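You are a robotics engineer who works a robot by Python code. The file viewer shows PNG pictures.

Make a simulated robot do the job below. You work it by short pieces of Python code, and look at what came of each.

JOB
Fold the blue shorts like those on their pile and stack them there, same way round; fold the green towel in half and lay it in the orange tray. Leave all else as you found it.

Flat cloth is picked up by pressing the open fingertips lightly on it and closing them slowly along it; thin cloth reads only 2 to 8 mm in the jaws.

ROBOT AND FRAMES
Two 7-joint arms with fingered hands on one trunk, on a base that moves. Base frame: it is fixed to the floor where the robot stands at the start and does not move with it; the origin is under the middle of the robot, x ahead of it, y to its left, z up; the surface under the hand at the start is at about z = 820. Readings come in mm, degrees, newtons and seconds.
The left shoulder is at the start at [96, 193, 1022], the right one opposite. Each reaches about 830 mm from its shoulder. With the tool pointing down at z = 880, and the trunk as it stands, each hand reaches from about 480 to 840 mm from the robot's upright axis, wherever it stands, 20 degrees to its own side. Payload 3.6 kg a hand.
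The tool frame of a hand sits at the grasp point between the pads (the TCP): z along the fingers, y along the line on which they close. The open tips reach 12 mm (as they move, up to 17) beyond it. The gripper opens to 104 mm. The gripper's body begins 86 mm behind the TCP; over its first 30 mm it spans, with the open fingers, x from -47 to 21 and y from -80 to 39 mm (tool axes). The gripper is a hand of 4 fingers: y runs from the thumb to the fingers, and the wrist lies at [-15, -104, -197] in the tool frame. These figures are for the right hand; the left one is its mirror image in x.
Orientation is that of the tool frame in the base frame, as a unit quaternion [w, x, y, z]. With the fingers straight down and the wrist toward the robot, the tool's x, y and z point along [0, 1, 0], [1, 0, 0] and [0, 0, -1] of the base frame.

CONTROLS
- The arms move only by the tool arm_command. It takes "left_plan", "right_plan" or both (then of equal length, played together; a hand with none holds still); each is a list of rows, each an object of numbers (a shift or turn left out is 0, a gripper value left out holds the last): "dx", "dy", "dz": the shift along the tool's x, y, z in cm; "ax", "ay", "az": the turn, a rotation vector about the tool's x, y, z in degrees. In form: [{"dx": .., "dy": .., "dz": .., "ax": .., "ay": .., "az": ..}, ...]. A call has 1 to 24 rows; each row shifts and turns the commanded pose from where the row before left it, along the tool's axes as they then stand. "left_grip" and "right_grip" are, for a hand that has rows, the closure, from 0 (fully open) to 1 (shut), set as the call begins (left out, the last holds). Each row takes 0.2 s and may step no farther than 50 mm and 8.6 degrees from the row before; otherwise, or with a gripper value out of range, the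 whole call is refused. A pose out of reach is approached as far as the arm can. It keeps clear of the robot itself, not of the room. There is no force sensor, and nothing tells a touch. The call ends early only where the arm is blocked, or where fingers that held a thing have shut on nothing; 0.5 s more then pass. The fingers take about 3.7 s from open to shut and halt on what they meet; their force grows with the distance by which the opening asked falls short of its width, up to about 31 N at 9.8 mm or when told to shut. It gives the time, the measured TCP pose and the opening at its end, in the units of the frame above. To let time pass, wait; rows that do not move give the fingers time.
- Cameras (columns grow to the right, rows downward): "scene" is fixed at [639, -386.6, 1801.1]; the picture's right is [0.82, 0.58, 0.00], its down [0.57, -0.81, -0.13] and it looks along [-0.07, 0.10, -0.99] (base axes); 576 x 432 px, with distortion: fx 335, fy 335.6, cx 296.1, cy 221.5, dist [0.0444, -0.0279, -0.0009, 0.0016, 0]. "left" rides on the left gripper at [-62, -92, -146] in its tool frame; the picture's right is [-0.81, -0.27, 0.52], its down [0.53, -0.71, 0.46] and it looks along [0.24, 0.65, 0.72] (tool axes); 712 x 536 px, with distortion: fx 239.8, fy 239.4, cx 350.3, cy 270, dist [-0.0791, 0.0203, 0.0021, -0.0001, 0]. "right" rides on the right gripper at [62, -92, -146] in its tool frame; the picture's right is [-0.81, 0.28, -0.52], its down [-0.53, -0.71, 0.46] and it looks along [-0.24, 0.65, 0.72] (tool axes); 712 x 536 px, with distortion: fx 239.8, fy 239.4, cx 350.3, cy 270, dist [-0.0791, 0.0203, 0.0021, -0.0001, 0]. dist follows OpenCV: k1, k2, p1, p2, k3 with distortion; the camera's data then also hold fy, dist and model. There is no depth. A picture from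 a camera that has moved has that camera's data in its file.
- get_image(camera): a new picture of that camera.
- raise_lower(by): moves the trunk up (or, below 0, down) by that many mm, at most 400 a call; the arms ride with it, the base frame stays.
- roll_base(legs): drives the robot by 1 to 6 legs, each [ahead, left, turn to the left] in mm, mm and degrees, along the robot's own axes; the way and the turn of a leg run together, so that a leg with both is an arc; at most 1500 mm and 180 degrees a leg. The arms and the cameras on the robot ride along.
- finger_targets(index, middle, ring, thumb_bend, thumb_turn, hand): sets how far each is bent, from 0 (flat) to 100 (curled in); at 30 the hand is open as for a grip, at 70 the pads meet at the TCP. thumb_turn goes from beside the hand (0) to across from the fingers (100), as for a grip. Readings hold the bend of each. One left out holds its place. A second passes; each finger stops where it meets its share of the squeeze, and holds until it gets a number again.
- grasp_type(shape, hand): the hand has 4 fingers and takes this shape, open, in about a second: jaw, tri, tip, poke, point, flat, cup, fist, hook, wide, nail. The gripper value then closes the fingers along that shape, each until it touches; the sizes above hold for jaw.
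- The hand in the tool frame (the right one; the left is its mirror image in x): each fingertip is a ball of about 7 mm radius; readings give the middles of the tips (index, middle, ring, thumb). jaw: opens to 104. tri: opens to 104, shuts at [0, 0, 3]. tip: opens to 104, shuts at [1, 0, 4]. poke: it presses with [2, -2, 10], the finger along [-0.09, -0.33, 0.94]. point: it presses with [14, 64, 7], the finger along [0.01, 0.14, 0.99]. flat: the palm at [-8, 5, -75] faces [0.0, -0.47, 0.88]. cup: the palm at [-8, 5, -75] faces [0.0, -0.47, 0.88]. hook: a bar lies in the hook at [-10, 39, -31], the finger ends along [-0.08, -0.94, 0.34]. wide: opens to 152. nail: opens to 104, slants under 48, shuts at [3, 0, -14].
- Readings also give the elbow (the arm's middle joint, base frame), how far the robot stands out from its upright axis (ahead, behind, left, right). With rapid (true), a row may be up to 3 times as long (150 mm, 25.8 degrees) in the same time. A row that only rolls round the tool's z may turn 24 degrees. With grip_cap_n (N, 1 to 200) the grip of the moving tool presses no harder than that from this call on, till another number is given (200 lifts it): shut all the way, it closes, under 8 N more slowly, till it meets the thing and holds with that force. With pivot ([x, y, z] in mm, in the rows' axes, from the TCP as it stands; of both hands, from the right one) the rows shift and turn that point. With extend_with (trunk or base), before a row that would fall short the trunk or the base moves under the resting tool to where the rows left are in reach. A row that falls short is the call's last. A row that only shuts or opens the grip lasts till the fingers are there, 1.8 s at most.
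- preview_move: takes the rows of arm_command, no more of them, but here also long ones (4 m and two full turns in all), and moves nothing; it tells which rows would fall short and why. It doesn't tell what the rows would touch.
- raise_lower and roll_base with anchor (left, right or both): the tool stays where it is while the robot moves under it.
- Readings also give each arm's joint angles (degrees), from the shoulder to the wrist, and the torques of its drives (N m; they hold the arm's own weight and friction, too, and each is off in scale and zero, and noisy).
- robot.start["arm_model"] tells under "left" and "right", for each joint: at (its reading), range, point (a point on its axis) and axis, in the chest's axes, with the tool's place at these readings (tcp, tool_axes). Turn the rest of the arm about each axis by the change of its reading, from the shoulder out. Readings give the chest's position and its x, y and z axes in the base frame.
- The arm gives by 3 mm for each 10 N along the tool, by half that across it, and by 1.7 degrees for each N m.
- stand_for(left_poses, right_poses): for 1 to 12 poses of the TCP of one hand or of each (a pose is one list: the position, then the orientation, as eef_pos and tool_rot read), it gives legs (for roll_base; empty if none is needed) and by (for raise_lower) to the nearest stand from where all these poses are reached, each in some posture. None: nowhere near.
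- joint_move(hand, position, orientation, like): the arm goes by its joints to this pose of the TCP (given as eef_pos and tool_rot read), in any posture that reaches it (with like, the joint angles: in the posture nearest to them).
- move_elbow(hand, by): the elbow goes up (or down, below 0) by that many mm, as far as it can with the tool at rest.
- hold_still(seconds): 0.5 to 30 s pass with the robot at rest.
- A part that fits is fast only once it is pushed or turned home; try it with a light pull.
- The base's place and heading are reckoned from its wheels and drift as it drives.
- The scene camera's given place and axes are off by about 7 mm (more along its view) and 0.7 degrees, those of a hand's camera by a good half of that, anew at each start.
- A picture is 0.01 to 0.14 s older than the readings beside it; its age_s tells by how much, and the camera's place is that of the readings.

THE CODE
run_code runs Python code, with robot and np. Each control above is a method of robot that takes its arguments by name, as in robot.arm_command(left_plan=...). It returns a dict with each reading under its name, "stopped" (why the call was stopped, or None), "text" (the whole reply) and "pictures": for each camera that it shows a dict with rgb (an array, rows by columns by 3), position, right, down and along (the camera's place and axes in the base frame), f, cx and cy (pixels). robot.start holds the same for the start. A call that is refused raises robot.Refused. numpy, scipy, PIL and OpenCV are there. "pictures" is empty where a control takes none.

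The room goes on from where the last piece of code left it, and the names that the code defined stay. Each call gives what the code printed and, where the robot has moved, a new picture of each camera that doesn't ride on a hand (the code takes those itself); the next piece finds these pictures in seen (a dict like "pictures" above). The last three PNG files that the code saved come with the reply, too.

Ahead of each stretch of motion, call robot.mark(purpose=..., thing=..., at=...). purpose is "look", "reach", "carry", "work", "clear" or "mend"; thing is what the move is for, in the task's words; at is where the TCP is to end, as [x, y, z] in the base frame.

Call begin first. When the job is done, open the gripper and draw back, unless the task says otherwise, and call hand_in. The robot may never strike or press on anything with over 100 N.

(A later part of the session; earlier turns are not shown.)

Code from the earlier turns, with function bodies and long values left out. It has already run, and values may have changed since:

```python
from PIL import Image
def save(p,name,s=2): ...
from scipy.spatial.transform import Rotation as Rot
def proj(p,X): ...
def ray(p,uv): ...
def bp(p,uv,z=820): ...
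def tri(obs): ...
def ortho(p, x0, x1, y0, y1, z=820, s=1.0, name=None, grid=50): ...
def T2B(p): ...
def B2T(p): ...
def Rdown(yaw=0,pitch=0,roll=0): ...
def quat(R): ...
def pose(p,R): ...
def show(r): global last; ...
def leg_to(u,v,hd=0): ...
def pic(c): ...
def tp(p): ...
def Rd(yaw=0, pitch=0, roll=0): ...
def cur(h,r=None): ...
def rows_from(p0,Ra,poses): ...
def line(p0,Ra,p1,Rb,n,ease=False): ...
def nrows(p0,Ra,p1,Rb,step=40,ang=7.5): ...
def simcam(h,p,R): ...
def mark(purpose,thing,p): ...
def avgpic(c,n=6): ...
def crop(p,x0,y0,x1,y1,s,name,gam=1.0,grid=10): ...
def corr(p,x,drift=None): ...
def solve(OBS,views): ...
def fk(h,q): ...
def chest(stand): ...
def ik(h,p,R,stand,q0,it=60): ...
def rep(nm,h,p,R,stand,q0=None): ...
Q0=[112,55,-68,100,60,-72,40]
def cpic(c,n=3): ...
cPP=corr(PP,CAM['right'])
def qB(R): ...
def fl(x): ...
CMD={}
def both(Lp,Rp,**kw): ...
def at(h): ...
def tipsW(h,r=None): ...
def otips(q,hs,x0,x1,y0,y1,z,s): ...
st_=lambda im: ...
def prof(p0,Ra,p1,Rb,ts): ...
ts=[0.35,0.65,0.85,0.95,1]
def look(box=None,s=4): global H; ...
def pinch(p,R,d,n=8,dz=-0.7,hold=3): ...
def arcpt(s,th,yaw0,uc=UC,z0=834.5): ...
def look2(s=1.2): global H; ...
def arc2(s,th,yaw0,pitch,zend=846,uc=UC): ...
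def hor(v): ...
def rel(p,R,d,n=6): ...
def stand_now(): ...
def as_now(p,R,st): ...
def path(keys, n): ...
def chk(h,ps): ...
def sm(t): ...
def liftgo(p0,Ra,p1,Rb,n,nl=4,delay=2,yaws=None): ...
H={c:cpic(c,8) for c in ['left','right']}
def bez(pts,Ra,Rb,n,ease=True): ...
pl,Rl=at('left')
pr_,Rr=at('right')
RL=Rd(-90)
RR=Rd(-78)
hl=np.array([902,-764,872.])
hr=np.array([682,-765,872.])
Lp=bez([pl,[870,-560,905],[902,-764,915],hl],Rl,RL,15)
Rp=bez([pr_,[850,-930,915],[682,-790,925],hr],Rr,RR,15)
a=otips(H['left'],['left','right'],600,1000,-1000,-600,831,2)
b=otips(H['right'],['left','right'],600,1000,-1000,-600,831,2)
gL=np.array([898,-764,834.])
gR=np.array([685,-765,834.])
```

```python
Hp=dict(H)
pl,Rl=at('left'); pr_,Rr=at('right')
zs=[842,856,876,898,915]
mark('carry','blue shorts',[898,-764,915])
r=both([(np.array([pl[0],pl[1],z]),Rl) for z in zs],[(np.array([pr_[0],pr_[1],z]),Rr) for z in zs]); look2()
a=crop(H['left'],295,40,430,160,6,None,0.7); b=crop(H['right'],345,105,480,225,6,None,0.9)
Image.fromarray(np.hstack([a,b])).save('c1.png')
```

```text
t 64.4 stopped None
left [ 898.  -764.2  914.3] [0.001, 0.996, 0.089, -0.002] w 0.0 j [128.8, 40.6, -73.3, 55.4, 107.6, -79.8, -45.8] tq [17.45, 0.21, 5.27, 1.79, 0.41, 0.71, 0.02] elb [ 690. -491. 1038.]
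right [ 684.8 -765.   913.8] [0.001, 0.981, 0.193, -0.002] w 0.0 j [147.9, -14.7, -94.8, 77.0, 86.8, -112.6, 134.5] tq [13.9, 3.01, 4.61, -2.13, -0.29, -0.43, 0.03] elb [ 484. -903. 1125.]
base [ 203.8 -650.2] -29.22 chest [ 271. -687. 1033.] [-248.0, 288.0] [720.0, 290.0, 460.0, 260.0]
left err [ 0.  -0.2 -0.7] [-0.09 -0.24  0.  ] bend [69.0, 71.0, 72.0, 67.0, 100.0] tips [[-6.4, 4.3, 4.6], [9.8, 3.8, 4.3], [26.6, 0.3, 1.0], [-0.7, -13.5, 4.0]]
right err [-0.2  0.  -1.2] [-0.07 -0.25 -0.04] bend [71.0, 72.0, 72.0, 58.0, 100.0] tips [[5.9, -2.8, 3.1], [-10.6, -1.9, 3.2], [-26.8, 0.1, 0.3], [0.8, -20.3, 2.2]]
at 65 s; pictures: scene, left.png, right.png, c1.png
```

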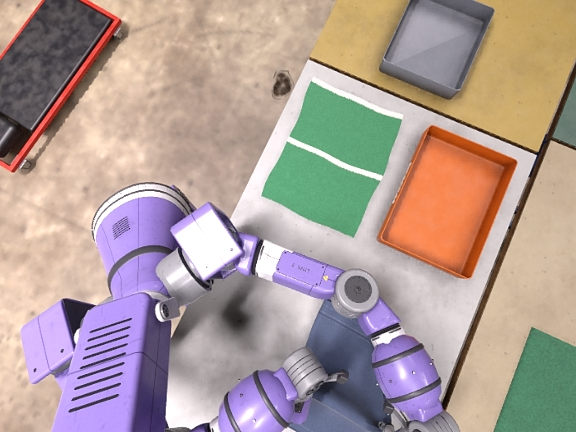

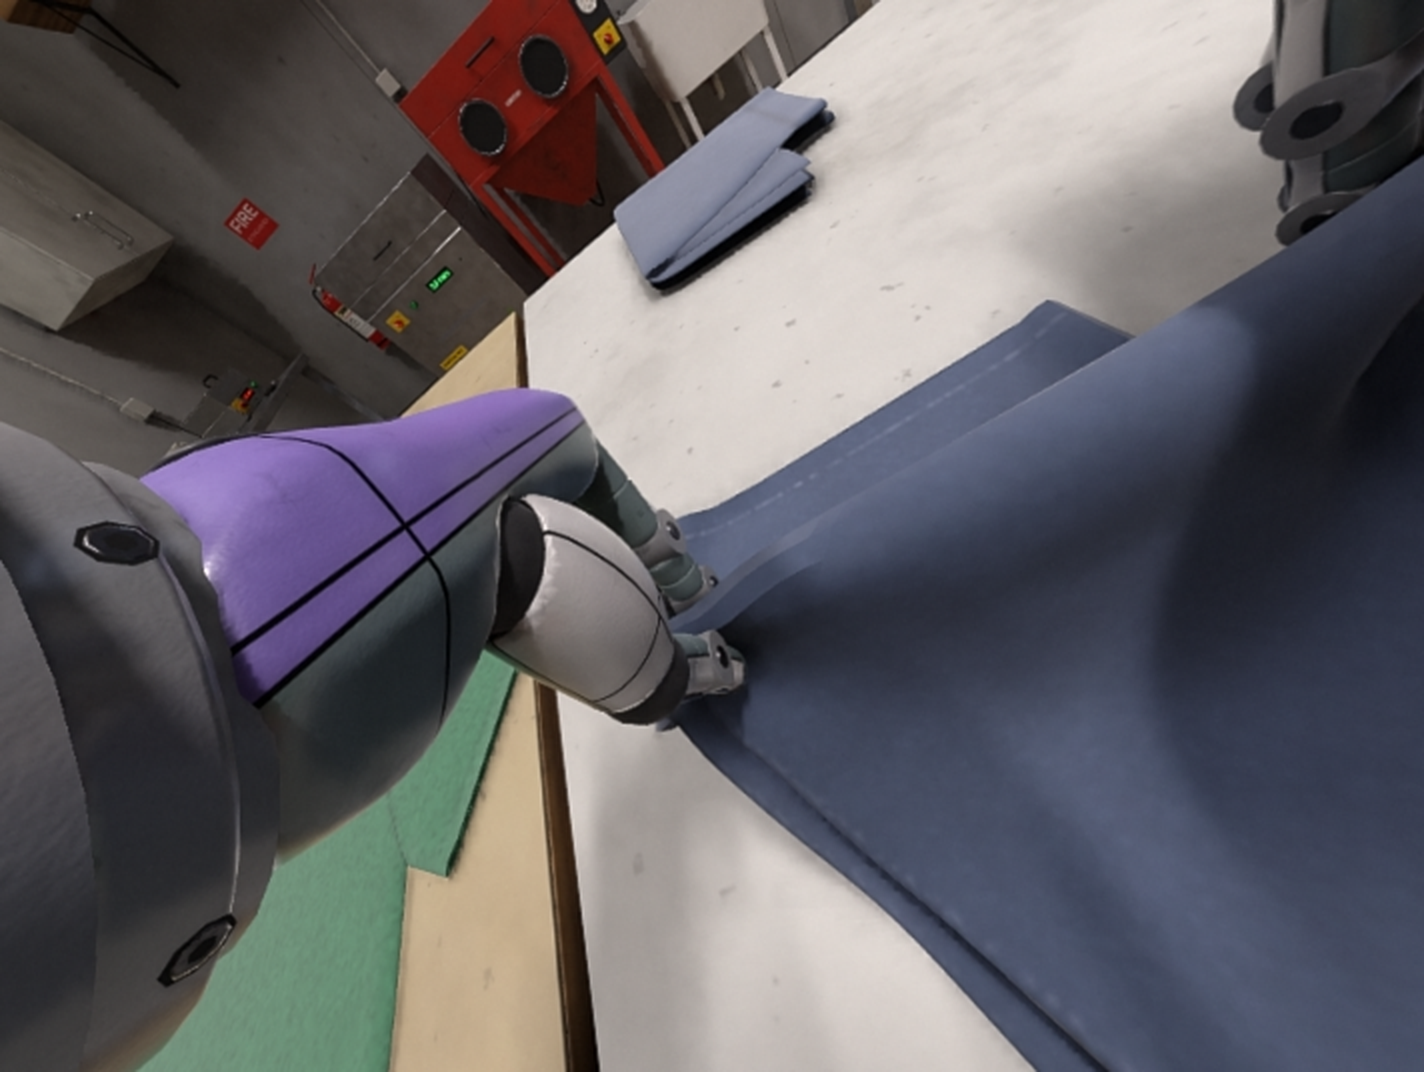

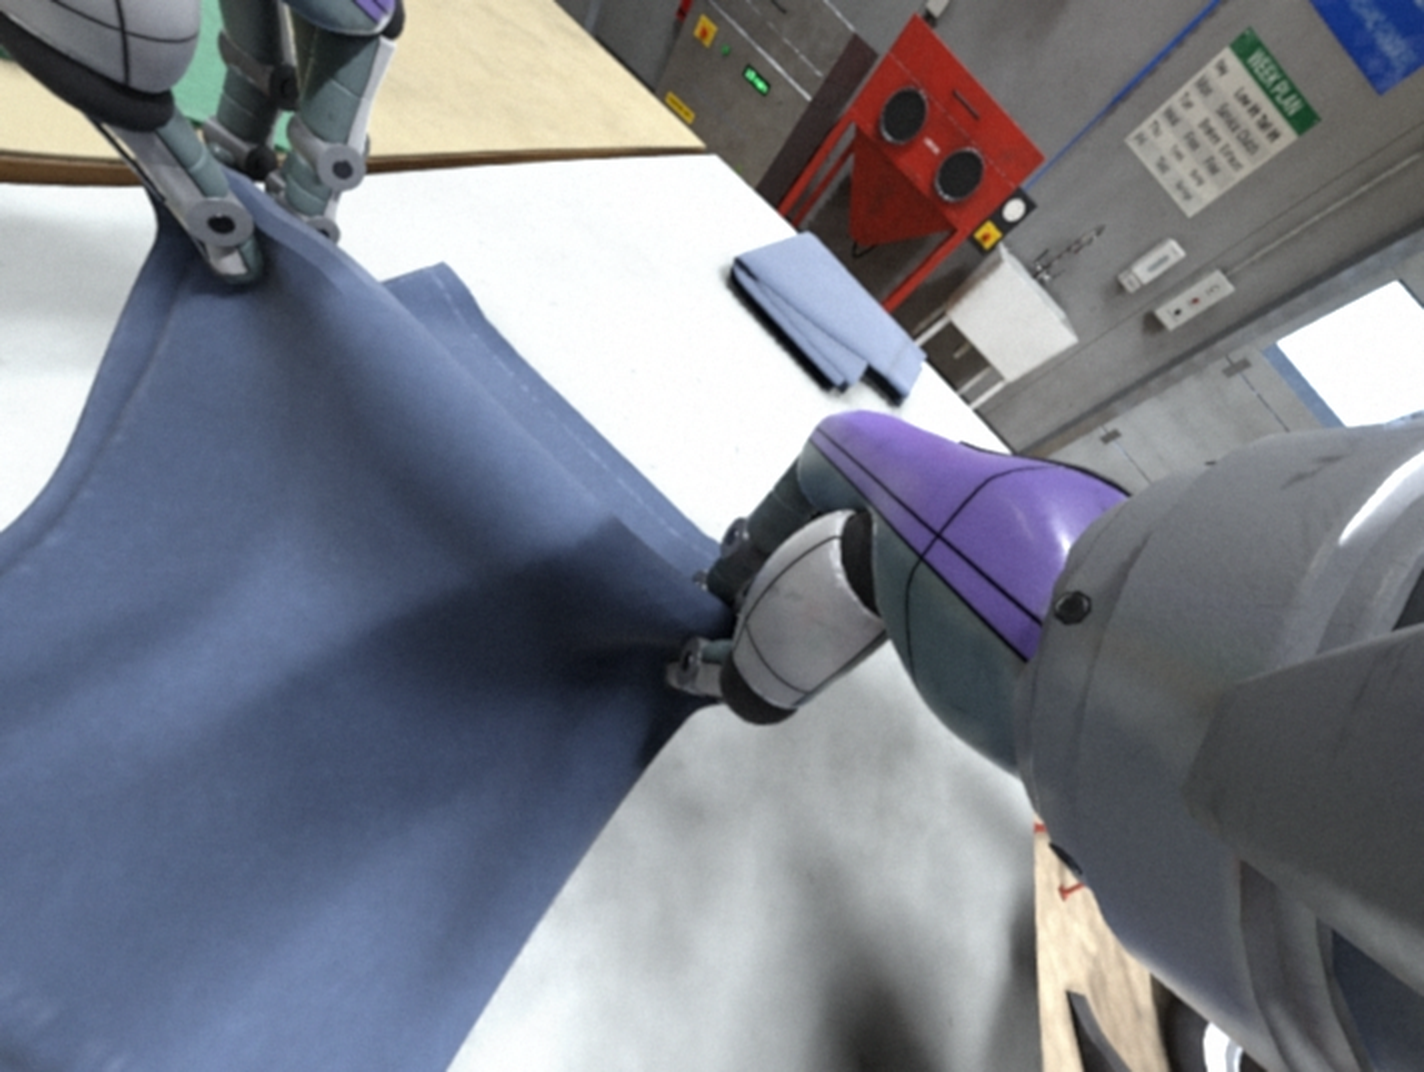

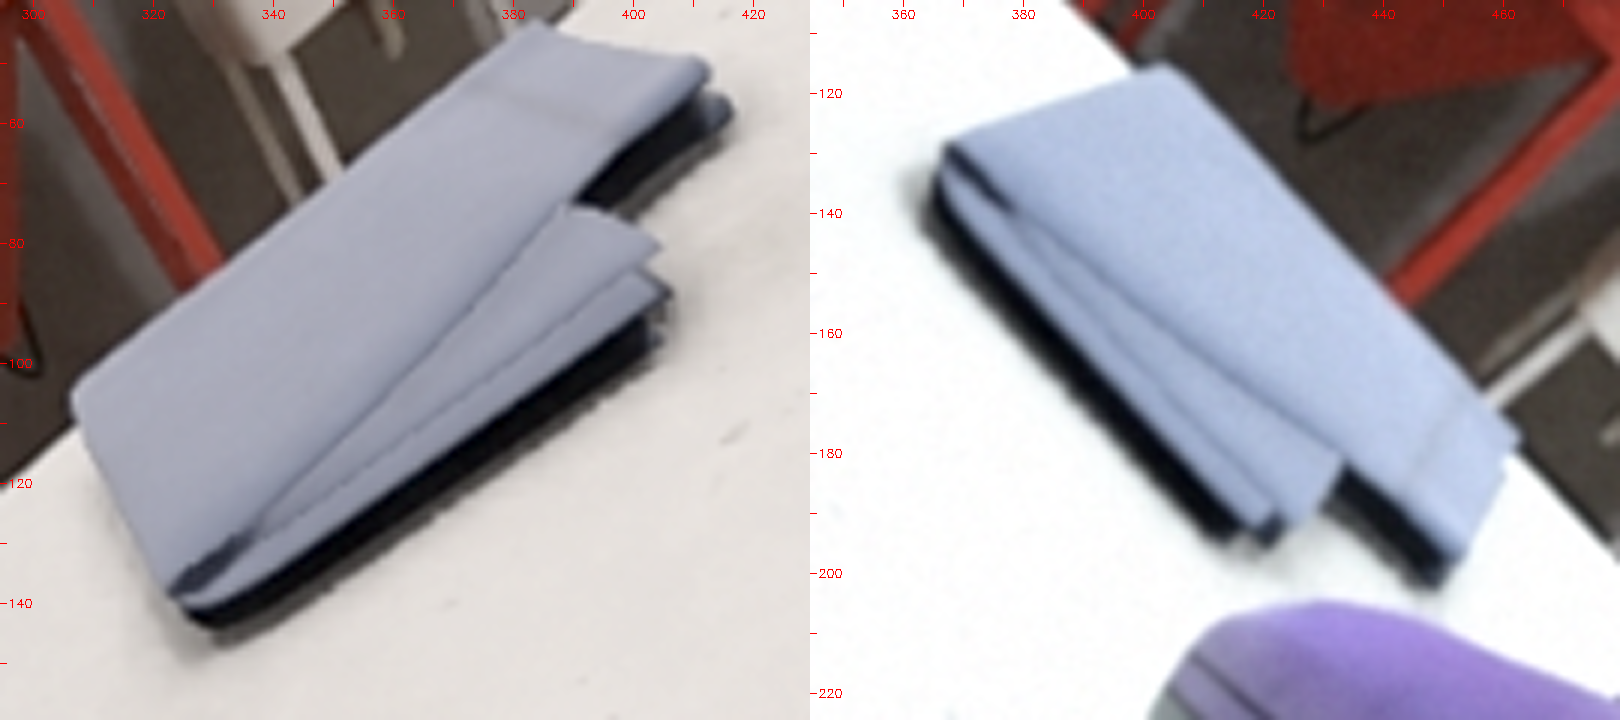

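```python
PILE={}
for nm,a,b,c_ in [('waist R',(336,301.5),(384,42.5),(463,177.5)),('waist L',(225,332.5),(412,50),(453,197)),('cross',(193.5,284),(390,73),(433,181)),('far R',(283,184.5),(306.5,105),(404,115)),('far L',(99,152.5),(322,137.5),(367,128.5))]:
    X,e=tri([(cPP,a),(H['left'],b),(H['right'],c_)]); PILE[nm]=X; print(nm,X.round(1),e)
print(tri([(cPP,(105,297.3)),(H['left'],(405,80.5))]))
# pair pose: centre c, turn phi about the vertical, lean (about the ridge; >0 fingers lean to the leg side)
pl,Rl=at('left'); pr_,Rr=at('right'); HALF=(pl[0]-pr_[0])/2; print(HALF)
def pair(c,phi,lean=0,ryaw=12):
    Rz=Rot.from_euler('z',phi,degrees=True).as_matrix(); c=np.array(c,float)
    return (c+Rz@[0,HALF,0],Rz@Rd(0,lean)),(c+Rz@[0,-HALF,0],Rz@Rd(ryaw,lean))
def rp(nm,c,phi,lean,st):
    L,R_=pair(c,phi,lean); rep(nm,'left',*L,st,Q0); rep(nm,'right',*R_,st,Q0)
st=stand_now()
for ln in [0,15,25]:
    rp('lift%d'%ln,[770,-790,1040],-80,ln,st); rp('top%d'%ln,[650,-900,1120],-29,ln,st)
st=(90,-1355,0)
for ln in [0,20]:
    rp('start%d'%ln,[540,-1355,1110],0,ln,st); rp('mid%d'%ln,[690,-1355,1010],0,ln/2,st)
rp('end',[828,-1355,885],0,-10,st);rp('end',[828,-1355,885],0,-25,(140,-1355,0));rp('start',[540,-1355,1110],0,20,(140,-1355,0))
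```

```text
waist R [  582.  -1484.9   850.3] [array([-0.1,  0.3]), array([-0.3,  0. ]), array([0.1, 0.1])]
waist L [  591.  -1298.9   849.3] [array([ 0. , -1.1]), array([0.1, 0.5]), array([0.5, 0.3])]
cross [  658.8 -1283.    846.7] [array([-0.3,  0.1]), array([-0.6,  0.4]), array([0.4, 0.4])]
far R [  847.5 -1493.9   852.5] [array([ 0.2, -1.1]), array([0.1, 0.4]), array([0.3, 0.6])]
far L [  857.2 -1223.1   849.5] [array([-0.1, -0.1]), array([0.5, 0.8]), array([ 0.6, -0.6])]
(array([  660.20402493, -1203.27238193,   845.09241549]), [array([-0.2,  0.4]), array([-0.2, -0. ])])
106.5
lift0 left err 0.0 marg 23 [136.  38. -60.  59.  95. -92. -25.] elb [ 692. -504. 1079.]
lift0 right err 0.0 marg 3 [ 164.   -3.  -91.   82.   95. -112.  118.] elb [ 435. -945. 1208.]
top0 left err 0.0 marg 9 [ 156.   35.  -71.   99.   86. -106.   62.] elb [ 663. -502. 1163.]
top0 right err 0.0 marg 13 [ 153.   38.  -66.   99.   88. -102.   50.] elb [  315. -1127.  1146.]
lift15 left err 0.0 marg 34 [125.  46. -48.  72.  98. -81. -24.] elb [ 690. -461. 1034.]
lift15 right err 1.9 marg 1 [ 169.  -10.  -97.   83.   92. -114.  118.] elb [ 434. -904. 1222.]
top15 left err 0.0 marg 12 [ 153.   40.  -67.  114.   74. -103.   69.] elb [ 669. -483. 1146.]
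top15 right err 0.0 marg 17 [149.  42. -62. 114.  76. -98.  54.] elb [  299. -1142.  1126.]
lift25 left err 0.0 marg 43 [116.  50. -41.  78. 101. -72. -26.] elb [ 684. -438. 1004.]
lift25 right err 33.1 marg 1 [ 169.  -14. -101.   84.   89. -114.  119.] elb [ 442. -882. 1216.]
top25 left err 0.0 marg 13 [ 151.   42.  -66.  123.   65. -102.   72.] elb [ 672. -473. 1133.]
top25 right err 0.0 marg 19 [145.  45. -59. 123.  67. -96.  57.] elb [  291. -1150.  1112.]
start0 left err 0.0 marg 7 [ 159.   40.  -68.  112.   93. -108.   72.] elb [ 402. -983. 1166.]
start0 right err 0.0 marg 10 [ 154.   42.  -64.  112.   94. -105.   60.] elb [  402. -1737.  1148.]
mid0 left err 0.0 marg 21 [141.  35. -74.  96.  71. -94.  58.] elb [  450. -1004.  1094.]
mid0 right err 0.0 marg 25 [137.  37. -70.  96.  74. -90.  44.] elb [  447. -1714.  1079.]
start20 left err 0.0 marg 9 [ 156.   43.  -65.  129.   78. -106.   80.] elb [ 395. -965. 1153.]
start20 right err 0.0 marg 14 [ 151.   47.  -59.  129.   79. -101.   65.] elb [  393. -1756.  1131.]
mid20 left err 0.0 marg 23 [137.  38. -72. 106.  61. -92.  63.] elb [ 444. -988. 1077.]
mid20 right err 0.0 marg 28 [133.  41. -67. 106.  64. -87.  49.] elb [  439. -1730.  1061.]
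end left err 0.0 marg 35 [127.  12. -70.  42.  62. -80.  28.] elb [  499. -1123.  1035.]
end right err 0.0 marg 36 [127.  13. -67.  41.  68. -78.  13.] elb [  498. -1591.  1032.]
end left err 0.0 marg 24 [131.   9. -76.  35.  75. -91.  25.] elb [  549. -1137.  1052.]
end right err 0.0 marg 25 [130.  11. -72.  34.  79. -90.  12.] elb [  549. -1577.  1048.]
start left err 0.0 marg 5 [ 161.   44.  -62.  135.   87. -110.   87.] elb [ 432. -964. 1170.]
start right err 0.0 marg 9 [ 156.   47.  -56.  135.   87. -105.   73.] elb [  431. -1759.  1147.]
at 65 s; pictures: none, as the robot has not moved
```

```python
from scipy.interpolate import PchipInterpolator
st=stand_now(); hd=np.radians(st[2]); cend=np.array([st[0]+450*np.cos(hd),st[1]+450*np.sin(hd)])
keys=np.array([[0,791.5,-764.5,915,-90,0],[0.25,778,-768,985,-83,0],[0.5,735,-795,1055,-67,3],[0.75,660,-835,1095,-46,10],[1,cend[0],cend[1],1102,st[2],15]])
f=PchipInterpolator(keys[:,0],keys[:,1:])
n=20; PS=[f(float(sm(i/n))) for i in range(1,n+1)]
prs=[pair(k[:3],k[3],k[4]) for k in PS]; Lp=[a for a,b in prs]; Rp=[b for a,b in prs]
chk('left',Lp);chk('right',Rp); both(Lp,Rp,preview=True)
for i in [4,7,10,13,19]: rp(str(i),PS[i][:3],PS[i][3],PS[i][4],st)
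```

```text
left max step 2.72 max turn 5.71
right max step 2.64 max turn 5.71
left hand would fall short: row 13, 16 (row 13: the arm would meet the other arm; short by 7.0 mm and 1.0 degrees; the last pose is in reach with the trunk moved by -100.0 mm; with extend_with the robot looks for a place from which the rows are in reach)
right hand would fall short: row 9, 10, 11, 12, 13 (row 9: the arm would meet the robot's body; short by 24.0 mm and 4.0 degrees; the last pose is in reach with the trunk moved by 50.0 mm; with extend_with the robot looks for a place from which the rows are in reach)
left fingertips at the last pose, as now bent (base frame): [[779.0, -657.0, 1099.0], [784.0, -642.0, 1098.0], [786.0, -624.0, 1101.0], [764.0, -647.0, 1094.0]]
right fingertips at the last pose, as now bent (base frame): [[706.0, -845.0, 1098.0], [704.0, -862.0, 1099.0], [703.0, -878.0, 1103.0], [688.0, -848.0, 1095.0]]
4 left err 0.0 marg 28 [128.  42. -59.  62.  97. -87. -33.] elb [ 694. -485. 1041.]
4 right err 0.0 marg 6 [ 159.  -10.  -95.   81.   95. -109.  128.] elb [ 462. -917. 1179.]
7 left err 0.0 marg 27 [132.  45. -59.  72.  95. -88. -18.] elb [ 689. -466. 1059.]
7 right err 0.0 marg 5 [ 163.   -2.  -90.   88.   93. -110.  119.] elb [ 436. -954. 1203.]
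10 left err 0.0 marg 26 [135.  50. -57.  90.  90. -89.   9.] elb [ 681. -439. 1070.]
10 right err 0.0 marg 5 [ 164.   12.  -84.  101.   89. -110.  104.] elb [  394. -1017.  1212.]
13 left err 0.0 marg 22 [141.  52. -57. 111.  83. -93.  41.] elb [ 673. -426. 1090.]
13 right err 0.0 marg 6 [ 161.   28.  -75.  115.   84. -109.   88.] elb [  342. -1084.  1191.]
19 left err 0.0 marg 9 [ 156.   43.  -66.  126.   81. -106.   79.] elb [ 661. -461. 1153.]
19 right err 0.0 marg 14 [ 151.   46.  -60.  126.   83. -101.   65.] elb [  276. -1147.  1132.]
at 65 s; pictures: scene
```

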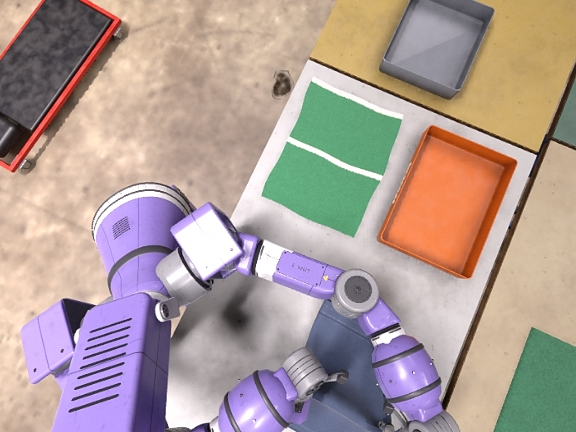

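```python
def mk(keys,n=20):
    keys=np.array(keys,float); f=PchipInterpolator(keys[:,0],keys[:,1:]); PS=[f(float(sm(i/n))) for i in range(1,n+1)]
    prs=[pair(k[:3],k[3],k[4],k[5]) for k in PS]; return [a for a,b in prs],[b for a,b in prs]
def ahead(d): return list(np.array(st[:2])+d*np.array([np.cos(hd),np.sin(hd)]))
for d,ze,ln,ry in [(475,1095,15,5),(475,1095,0,0),(475,1095,25,0),(500,1095,15,0)]:
    Lp,Rp=mk([[0,791.5,-764.5,915,-90,0,12],[0.25,785,-778,975,-78,0,12],[0.5,755,-850,1020,-57,ln*0.3,9],[0.75,690,-890,1065,-39,ln*0.7,ry+2],[1,*ahead(d),ze,st[2],ln,ry]])
    print('---',d,ze,ln,ry); chk('left',Lp);chk('right',Rp); both(Lp,Rp,preview=True)
```

```text
--- 475 1095 15 5
left max step 2.58 max turn 5.83
right max step 3.34 max turn 4.88
right hand would fall short: row 19, 20 (row 19: the arm would meet the robot's body; short by 6.0 mm and 1.0 degrees; the last pose is in reach with the trunk moved by 50.0 mm; with extend_with the robot looks for a place from which the rows are in reach)
left fingertips at the last pose, as now bent (base frame): [[803.0, -665.0, 1092.0], [808.0, -650.0, 1090.0], [809.0, -632.0, 1093.0], [788.0, -655.0, 1087.0]]
right fingertips at the last pose, as now bent (base frame): [[731.0, -853.0, 1091.0], [727.0, -869.0, 1091.0], [724.0, -885.0, 1095.0], [712.0, -854.0, 1087.0]]
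--- 475 1095 0 0
left max step 2.58 max turn 5.64
right max step 3.34 max turn 4.69
every row is in reach
left fingertips at the last pose, as now bent (base frame): [[802.0, -665.0, 1090.0], [807.0, -650.0, 1089.0], [809.0, -632.0, 1093.0], [787.0, -654.0, 1090.0]]
right fingertips at the last pose, as now bent (base frame): [[730.0, -853.0, 1091.0], [725.0, -869.0, 1091.0], [722.0, -885.0, 1094.0], [712.0, -852.0, 1092.0]]
--- 475 1095 25 0
left max step 2.58 max turn 6.14
right max step 3.34 max turn 5.27
right hand would fall short: row 16, 17, 18, 19, 20 (row 16: the arm would meet the robot's body; short by 6.0 mm and 1.0 degrees; the last pose is in reach with the trunk moved by 50.0 mm; with extend_with the robot looks for a place from which the rows are in reach)
left fingertips at the last pose, as now bent (base frame): [[804.0, -665.0, 1093.0], [808.0, -650.0, 1091.0], [810.0, -633.0, 1094.0], [790.0, -655.0, 1085.0]]
right fingertips at the last pose, as now bent (base frame): [[732.0, -853.0, 1091.0], [727.0, -869.0, 1091.0], [722.0, -885.0, 1095.0], [715.0, -852.0, 1084.0]]
--- 500 1095 15 0
left max step 2.63 max turn 5.83
right max step 3.34 max turn 4.91
every row is in reach
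left fingertips at the last pose, as now bent (base frame): [[827.0, -673.0, 1092.0], [831.0, -658.0, 1090.0], [833.0, -640.0, 1093.0], [812.0, -663.0, 1087.0]]
right fingertips at the last pose, as now bent (base frame): [[755.0, -861.0, 1091.0], [749.0, -877.0, 1091.0], [745.0, -893.0, 1095.0], [736.0, -860.0, 1087.0]]
at 65 s; pictures: scene
```

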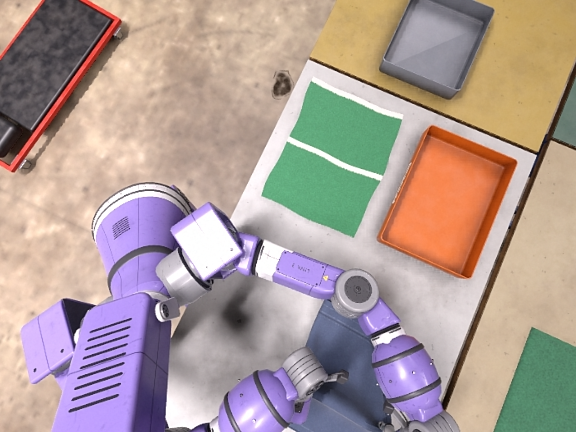

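```python
d,ze,ln,ry=475,1095,0,0
Lp,Rp=mk([[0,791.5,-764.5,915,-90,0,12],[0.25,785,-778,975,-78,0,12],[0.5,755,-850,1020,-57,ln*0.3,9],[0.75,690,-890,1065,-39,ln*0.7,ry+2],[1,*ahead(d),ze,st[2],ln,ry]])
mark('carry','blue shorts',Lp[-1][0])
r=both(Lp,Rp); look2()
```

```text
t 69.2 stopped None
left [ 670.7 -789.6 1094.1] [0.0, 0.815, 0.579, 0.002] w 0.0 j [160.6, 40.4, -77.1, 109.7, 91.2, -100.8, 68.6] tq [11.68, -0.7, 4.78, -2.31, -0.65, 0.18, 0.07] elb [ 649. -471. 1170.]
right [ 566.1 -975.1 1094.6] [0.001, 0.814, 0.581, 0.001] w 0.0 j [160.6, 41.0, -76.9, 109.9, 91.4, -101.2, 68.9] tq [12.16, -1.28, 4.45, -3.42, -0.51, 0.18, 0.0] elb [  284. -1124.  1169.]
base [ 203.8 -650.2] -29.22 chest [ 271. -687. 1034.] [-248.0, 288.0] [520.0, 290.0, 440.0, 440.0]
left err [ 0.3 -0.5 -0.9] [-0.13  0.19  0.22] bend [69.0, 70.0, 71.0, 67.0, 100.0] tips [[-7.0, 3.0, 3.5], [10.5, 4.4, 4.4], [27.6, -0.9, 0.5], [2.6, -13.9, 3.6]]
right err [-0.3 -0.1 -0.4] [-0.16  0.03 -0.04] bend [71.0, 72.0, 72.0, 58.0, 100.0] tips [[6.0, -1.7, 3.5], [-11.2, -0.6, 4.1], [-26.8, 0.1, 0.3], [1.6, -20.6, 2.1]]
at 70 s; pictures: scene, left.png, right.png
```

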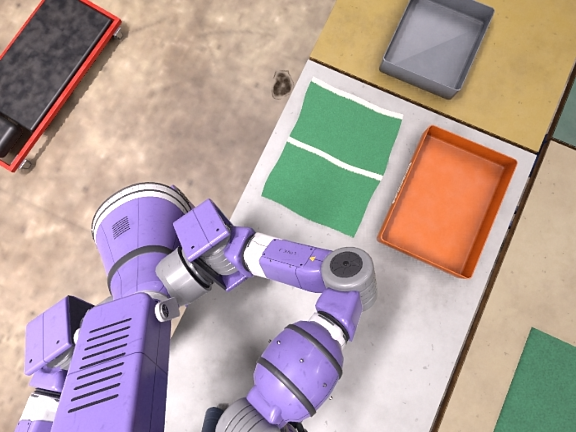

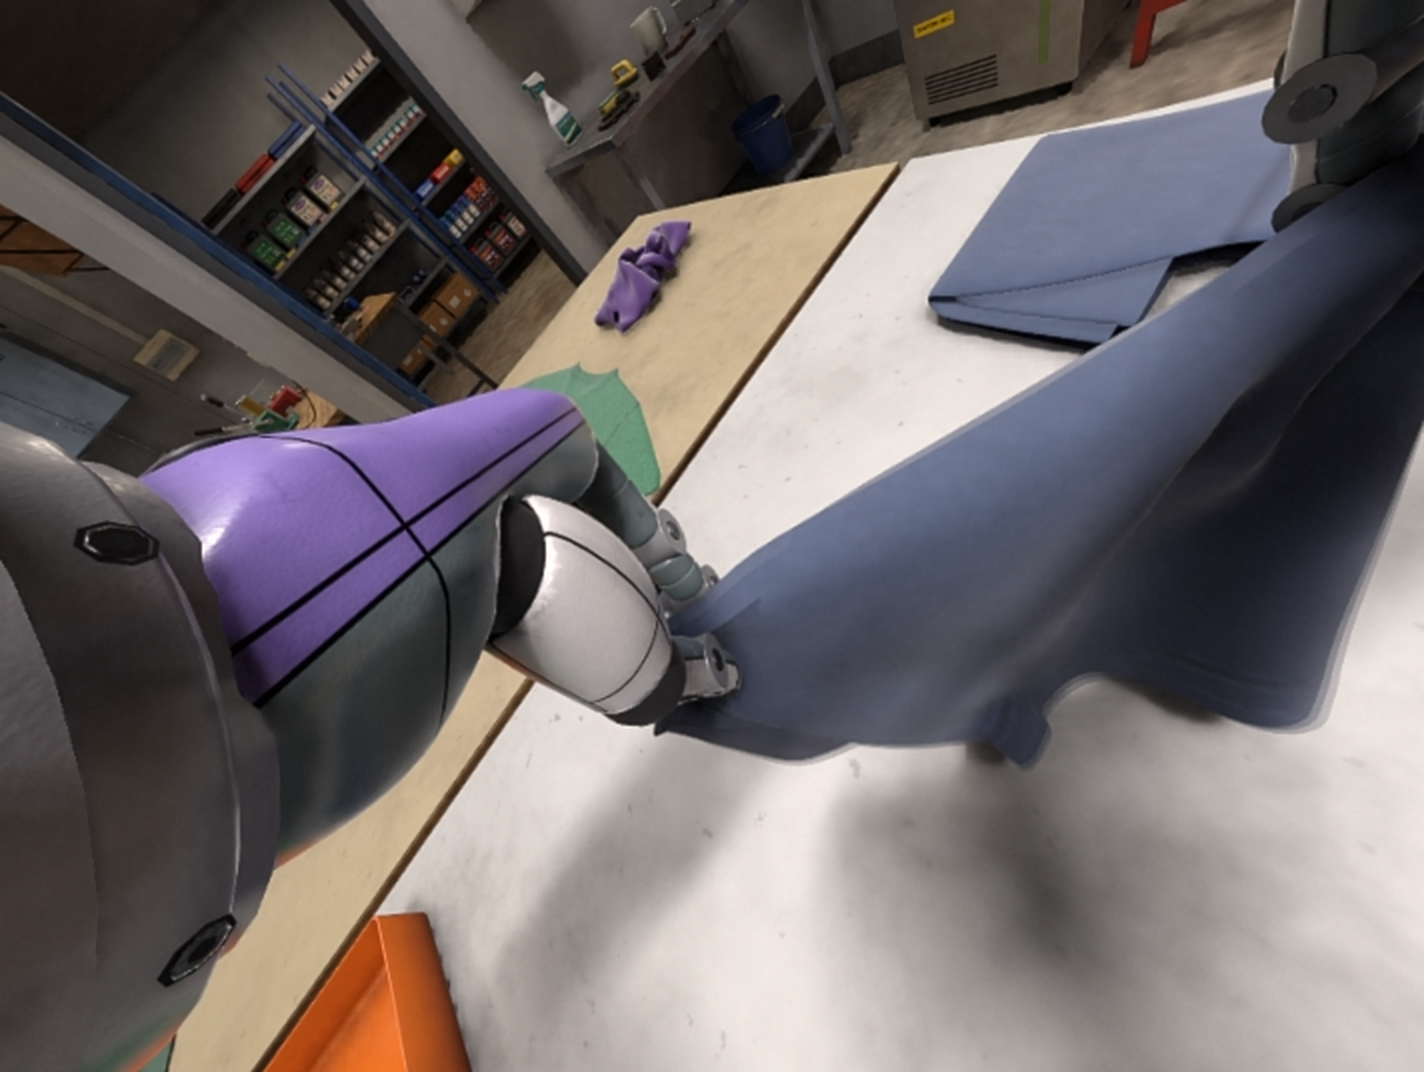

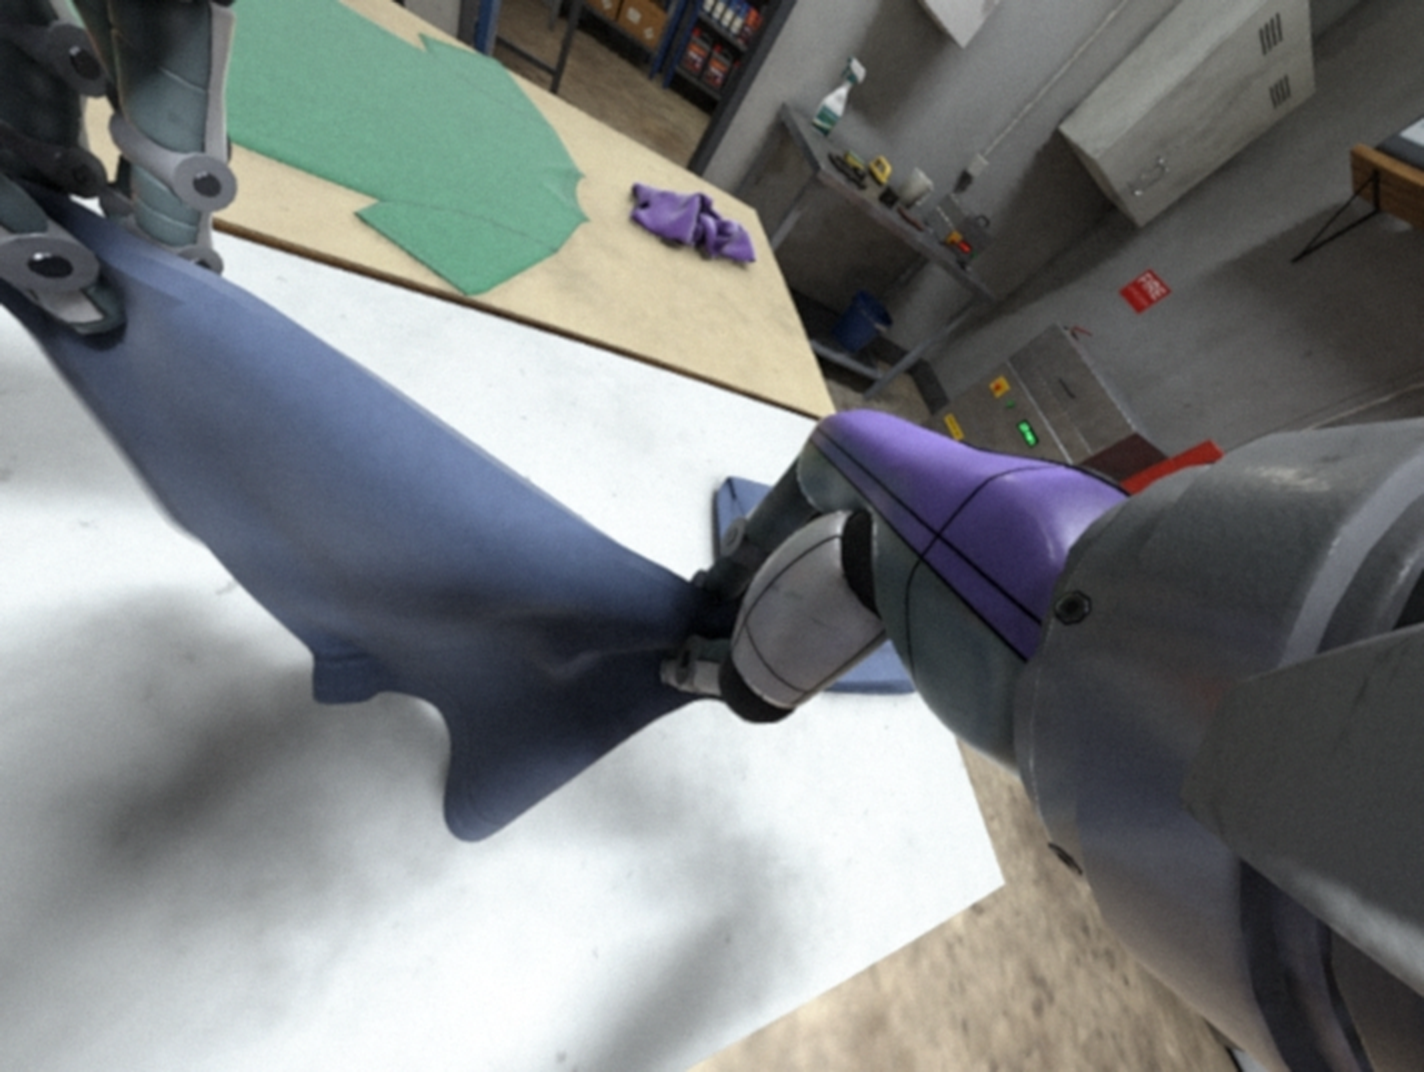

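```python
H={c:cpic(c,1) for c in ['left','right']}
cN=(cur('left')[0]+cur('right')[0])/2; Rz=Rot.from_euler('z',-st[2],degrees=True).as_matrix()
for nm,a,b in [('waist side corner',(513,383),(159,349)),('waist spine corner',(652,362),(236,419))]:
    X,e=tri([(H['left'],a),(H['right'],b)]); print(nm,X.round(),(Rz@(X-cN)).round(),e)
ST3=(80,-1337,-2)
def laypath(c0,cE,phi,n=20,leanE=-10):
    # u fraction, z : a little behind the free-hanging curve, so that the cloth is drawn out
    D=np.array([0,0.10,0.27,0.50,0.72,0.90,1.0]); Z=np.array([1095,1074,1045,1003,955,910,cE[2]])
    s=np.concatenate([[0],np.cumsum(np.hypot(np.diff(D)*(cE[0]-c0[0]),np.diff(Z)))]); s/=s[-1]
    f=PchipInterpolator(s,np.stack([D,Z],1)); out=[]
    for i in range(1,n+1):
        t=float(sm(i/n)); d_,z=f(t); c=np.array(c0)+(np.array(cE)-c0)*d_; c[2]=z
        out.append(pair(c,phi,leanE*t,0))
    return [a for a,b in out],[b for a,b in out]
Lp,Rp=laypath(np.array([555,-1353.6,1095]),[828,-1363,882],-2)
both([as_now(*x,ST3) for x in Lp],[as_now(*x,ST3) for x in Rp],preview=True)
save(H['left'],'left.png',1.5)
```

```text
waist side corner [ 584. -830.  874.] [ -56.   29. -220.] [array([-1.9, -4.3]), array([-3.6,  3.2])]
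waist spine corner [ 493. -925.  863.] [ -89.  -98. -231.] [array([-3.9, -4.5]), array([-2.5,  3.3])]
every row is in reach
left fingertips at the last pose, as now bent (base frame): [[1059.0, -754.0, 876.0], [1065.0, -738.0, 875.0], [1068.0, -720.0, 880.0], [1046.0, -740.0, 880.0]]
right fingertips at the last pose, as now bent (base frame): [[989.0, -942.0, 879.0], [984.0, -958.0, 878.0], [980.0, -974.0, 881.0], [971.0, -940.0, 883.0]]
at 71 s; pictures: scene, left.png
```

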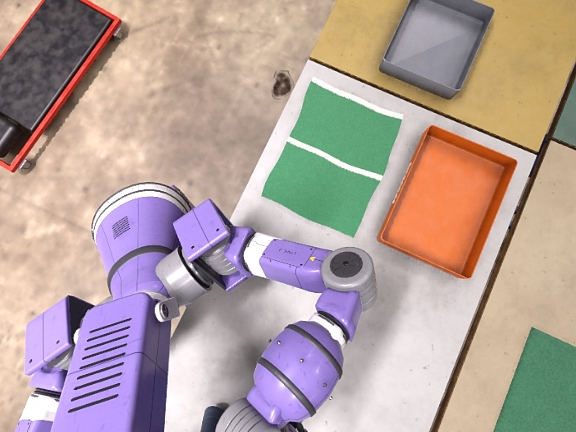

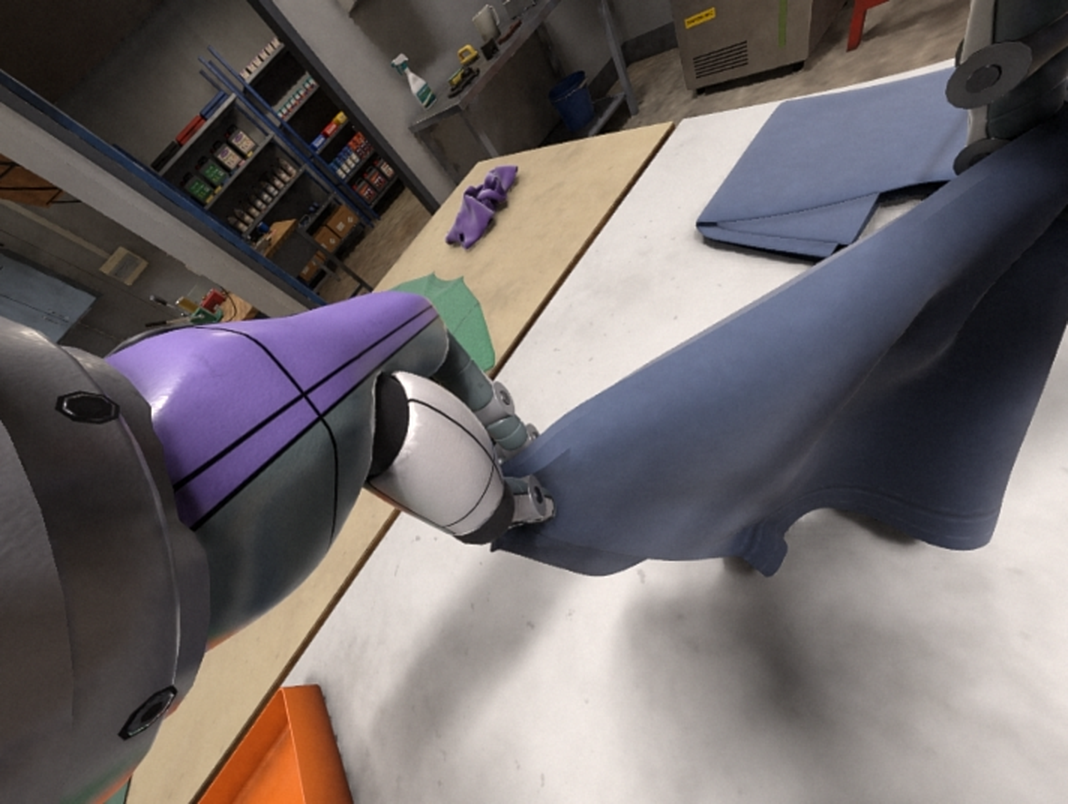

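```python
ST3=(62,-1326,-2)
def laypath(c0,cE,phi,n=22,leanE=-3):
    D=np.array([0,0.04,0.205,0.425,0.665,0.87,1.0]); Z=np.array([c0[2],1060,1017,985,950,910,cE[2]])
    s=np.concatenate([[0],np.cumsum(np.hypot(np.diff(D)*(cE[0]-c0[0]),np.diff(Z)))]); s/=s[-1]
    f=PchipInterpolator(s,np.stack([D,Z],1)); out=[]
    for i in range(1,n+1):
        t=float(sm(i/n)); d_,z=f(t); c=np.array(c0)+(np.array(cE)-c0)*d_; c[2]=z
        out.append(pair(c,phi,leanE*t,0))
    return [a for a,b in out],[b for a,b in out]
Lp,Rp=laypath(np.array([537,-1342.6,1095]),[834,-1353,882],-2)
both([as_now(*x,ST3) for x in Lp],[as_now(*x,ST3) for x in Rp],preview=True)
mark('carry','blue shorts',[540,-1236,1095])
r=robot.roll_base(legs=[leg_to(*ST3)]); show(r); CMD.clear()
H={c:cpic(c,1) for c in ['left','right']}
save(H['left'],'left.png',2);save(H['right'],'right.png',2)
a=ortho(H['left'],500,950,-1600,-1100,z=850,s=1.6);b=ortho(H['right'],500,950,-1600,-1100,z=850,s=1.6)
Image.fromarray(np.hstack([a,b])).save('c1.png')
```

```text
every row is in reach
left fingertips at the last pose, as now bent (base frame): [[1082.0, -762.0, 877.0], [1088.0, -746.0, 876.0], [1091.0, -728.0, 880.0], [1069.0, -748.0, 879.0]]
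right fingertips at the last pose, as now bent (base frame): [[1013.0, -950.0, 879.0], [1007.0, -966.0, 878.0], [1003.0, -981.0, 882.0], [993.0, -948.0, 881.0]]
t 78.0 stopped None
left [  536.2 -1243.   1093.9] [0.0, 0.663, 0.748, 0.001] w 0.0 j [160.6, 40.4, -77.2, 109.6, 91.1, -101.0, 68.9] tq [11.69, -1.17, 4.95, -2.28, -0.7, 0.2, 0.06] elb [ 378. -965. 1170.]
right [  521.9 -1455.7  1094.5] [0.0, 0.665, 0.747, 0.0] w 0.0 j [160.6, 40.9, -77.0, 109.8, 91.4, -101.2, 68.9] tq [12.38, -0.87, 4.5, -3.17, -0.54, 0.18, 0.03] elb [  332. -1713.  1169.]
base [   54.7 -1323.4] -3.42 chest [  131. -1325.  1034.] [-249.0, 287.0] [520.0, 290.0, 440.0, 440.0]
at 78 s; pictures: scene, left.png, right.png, c1.png
```

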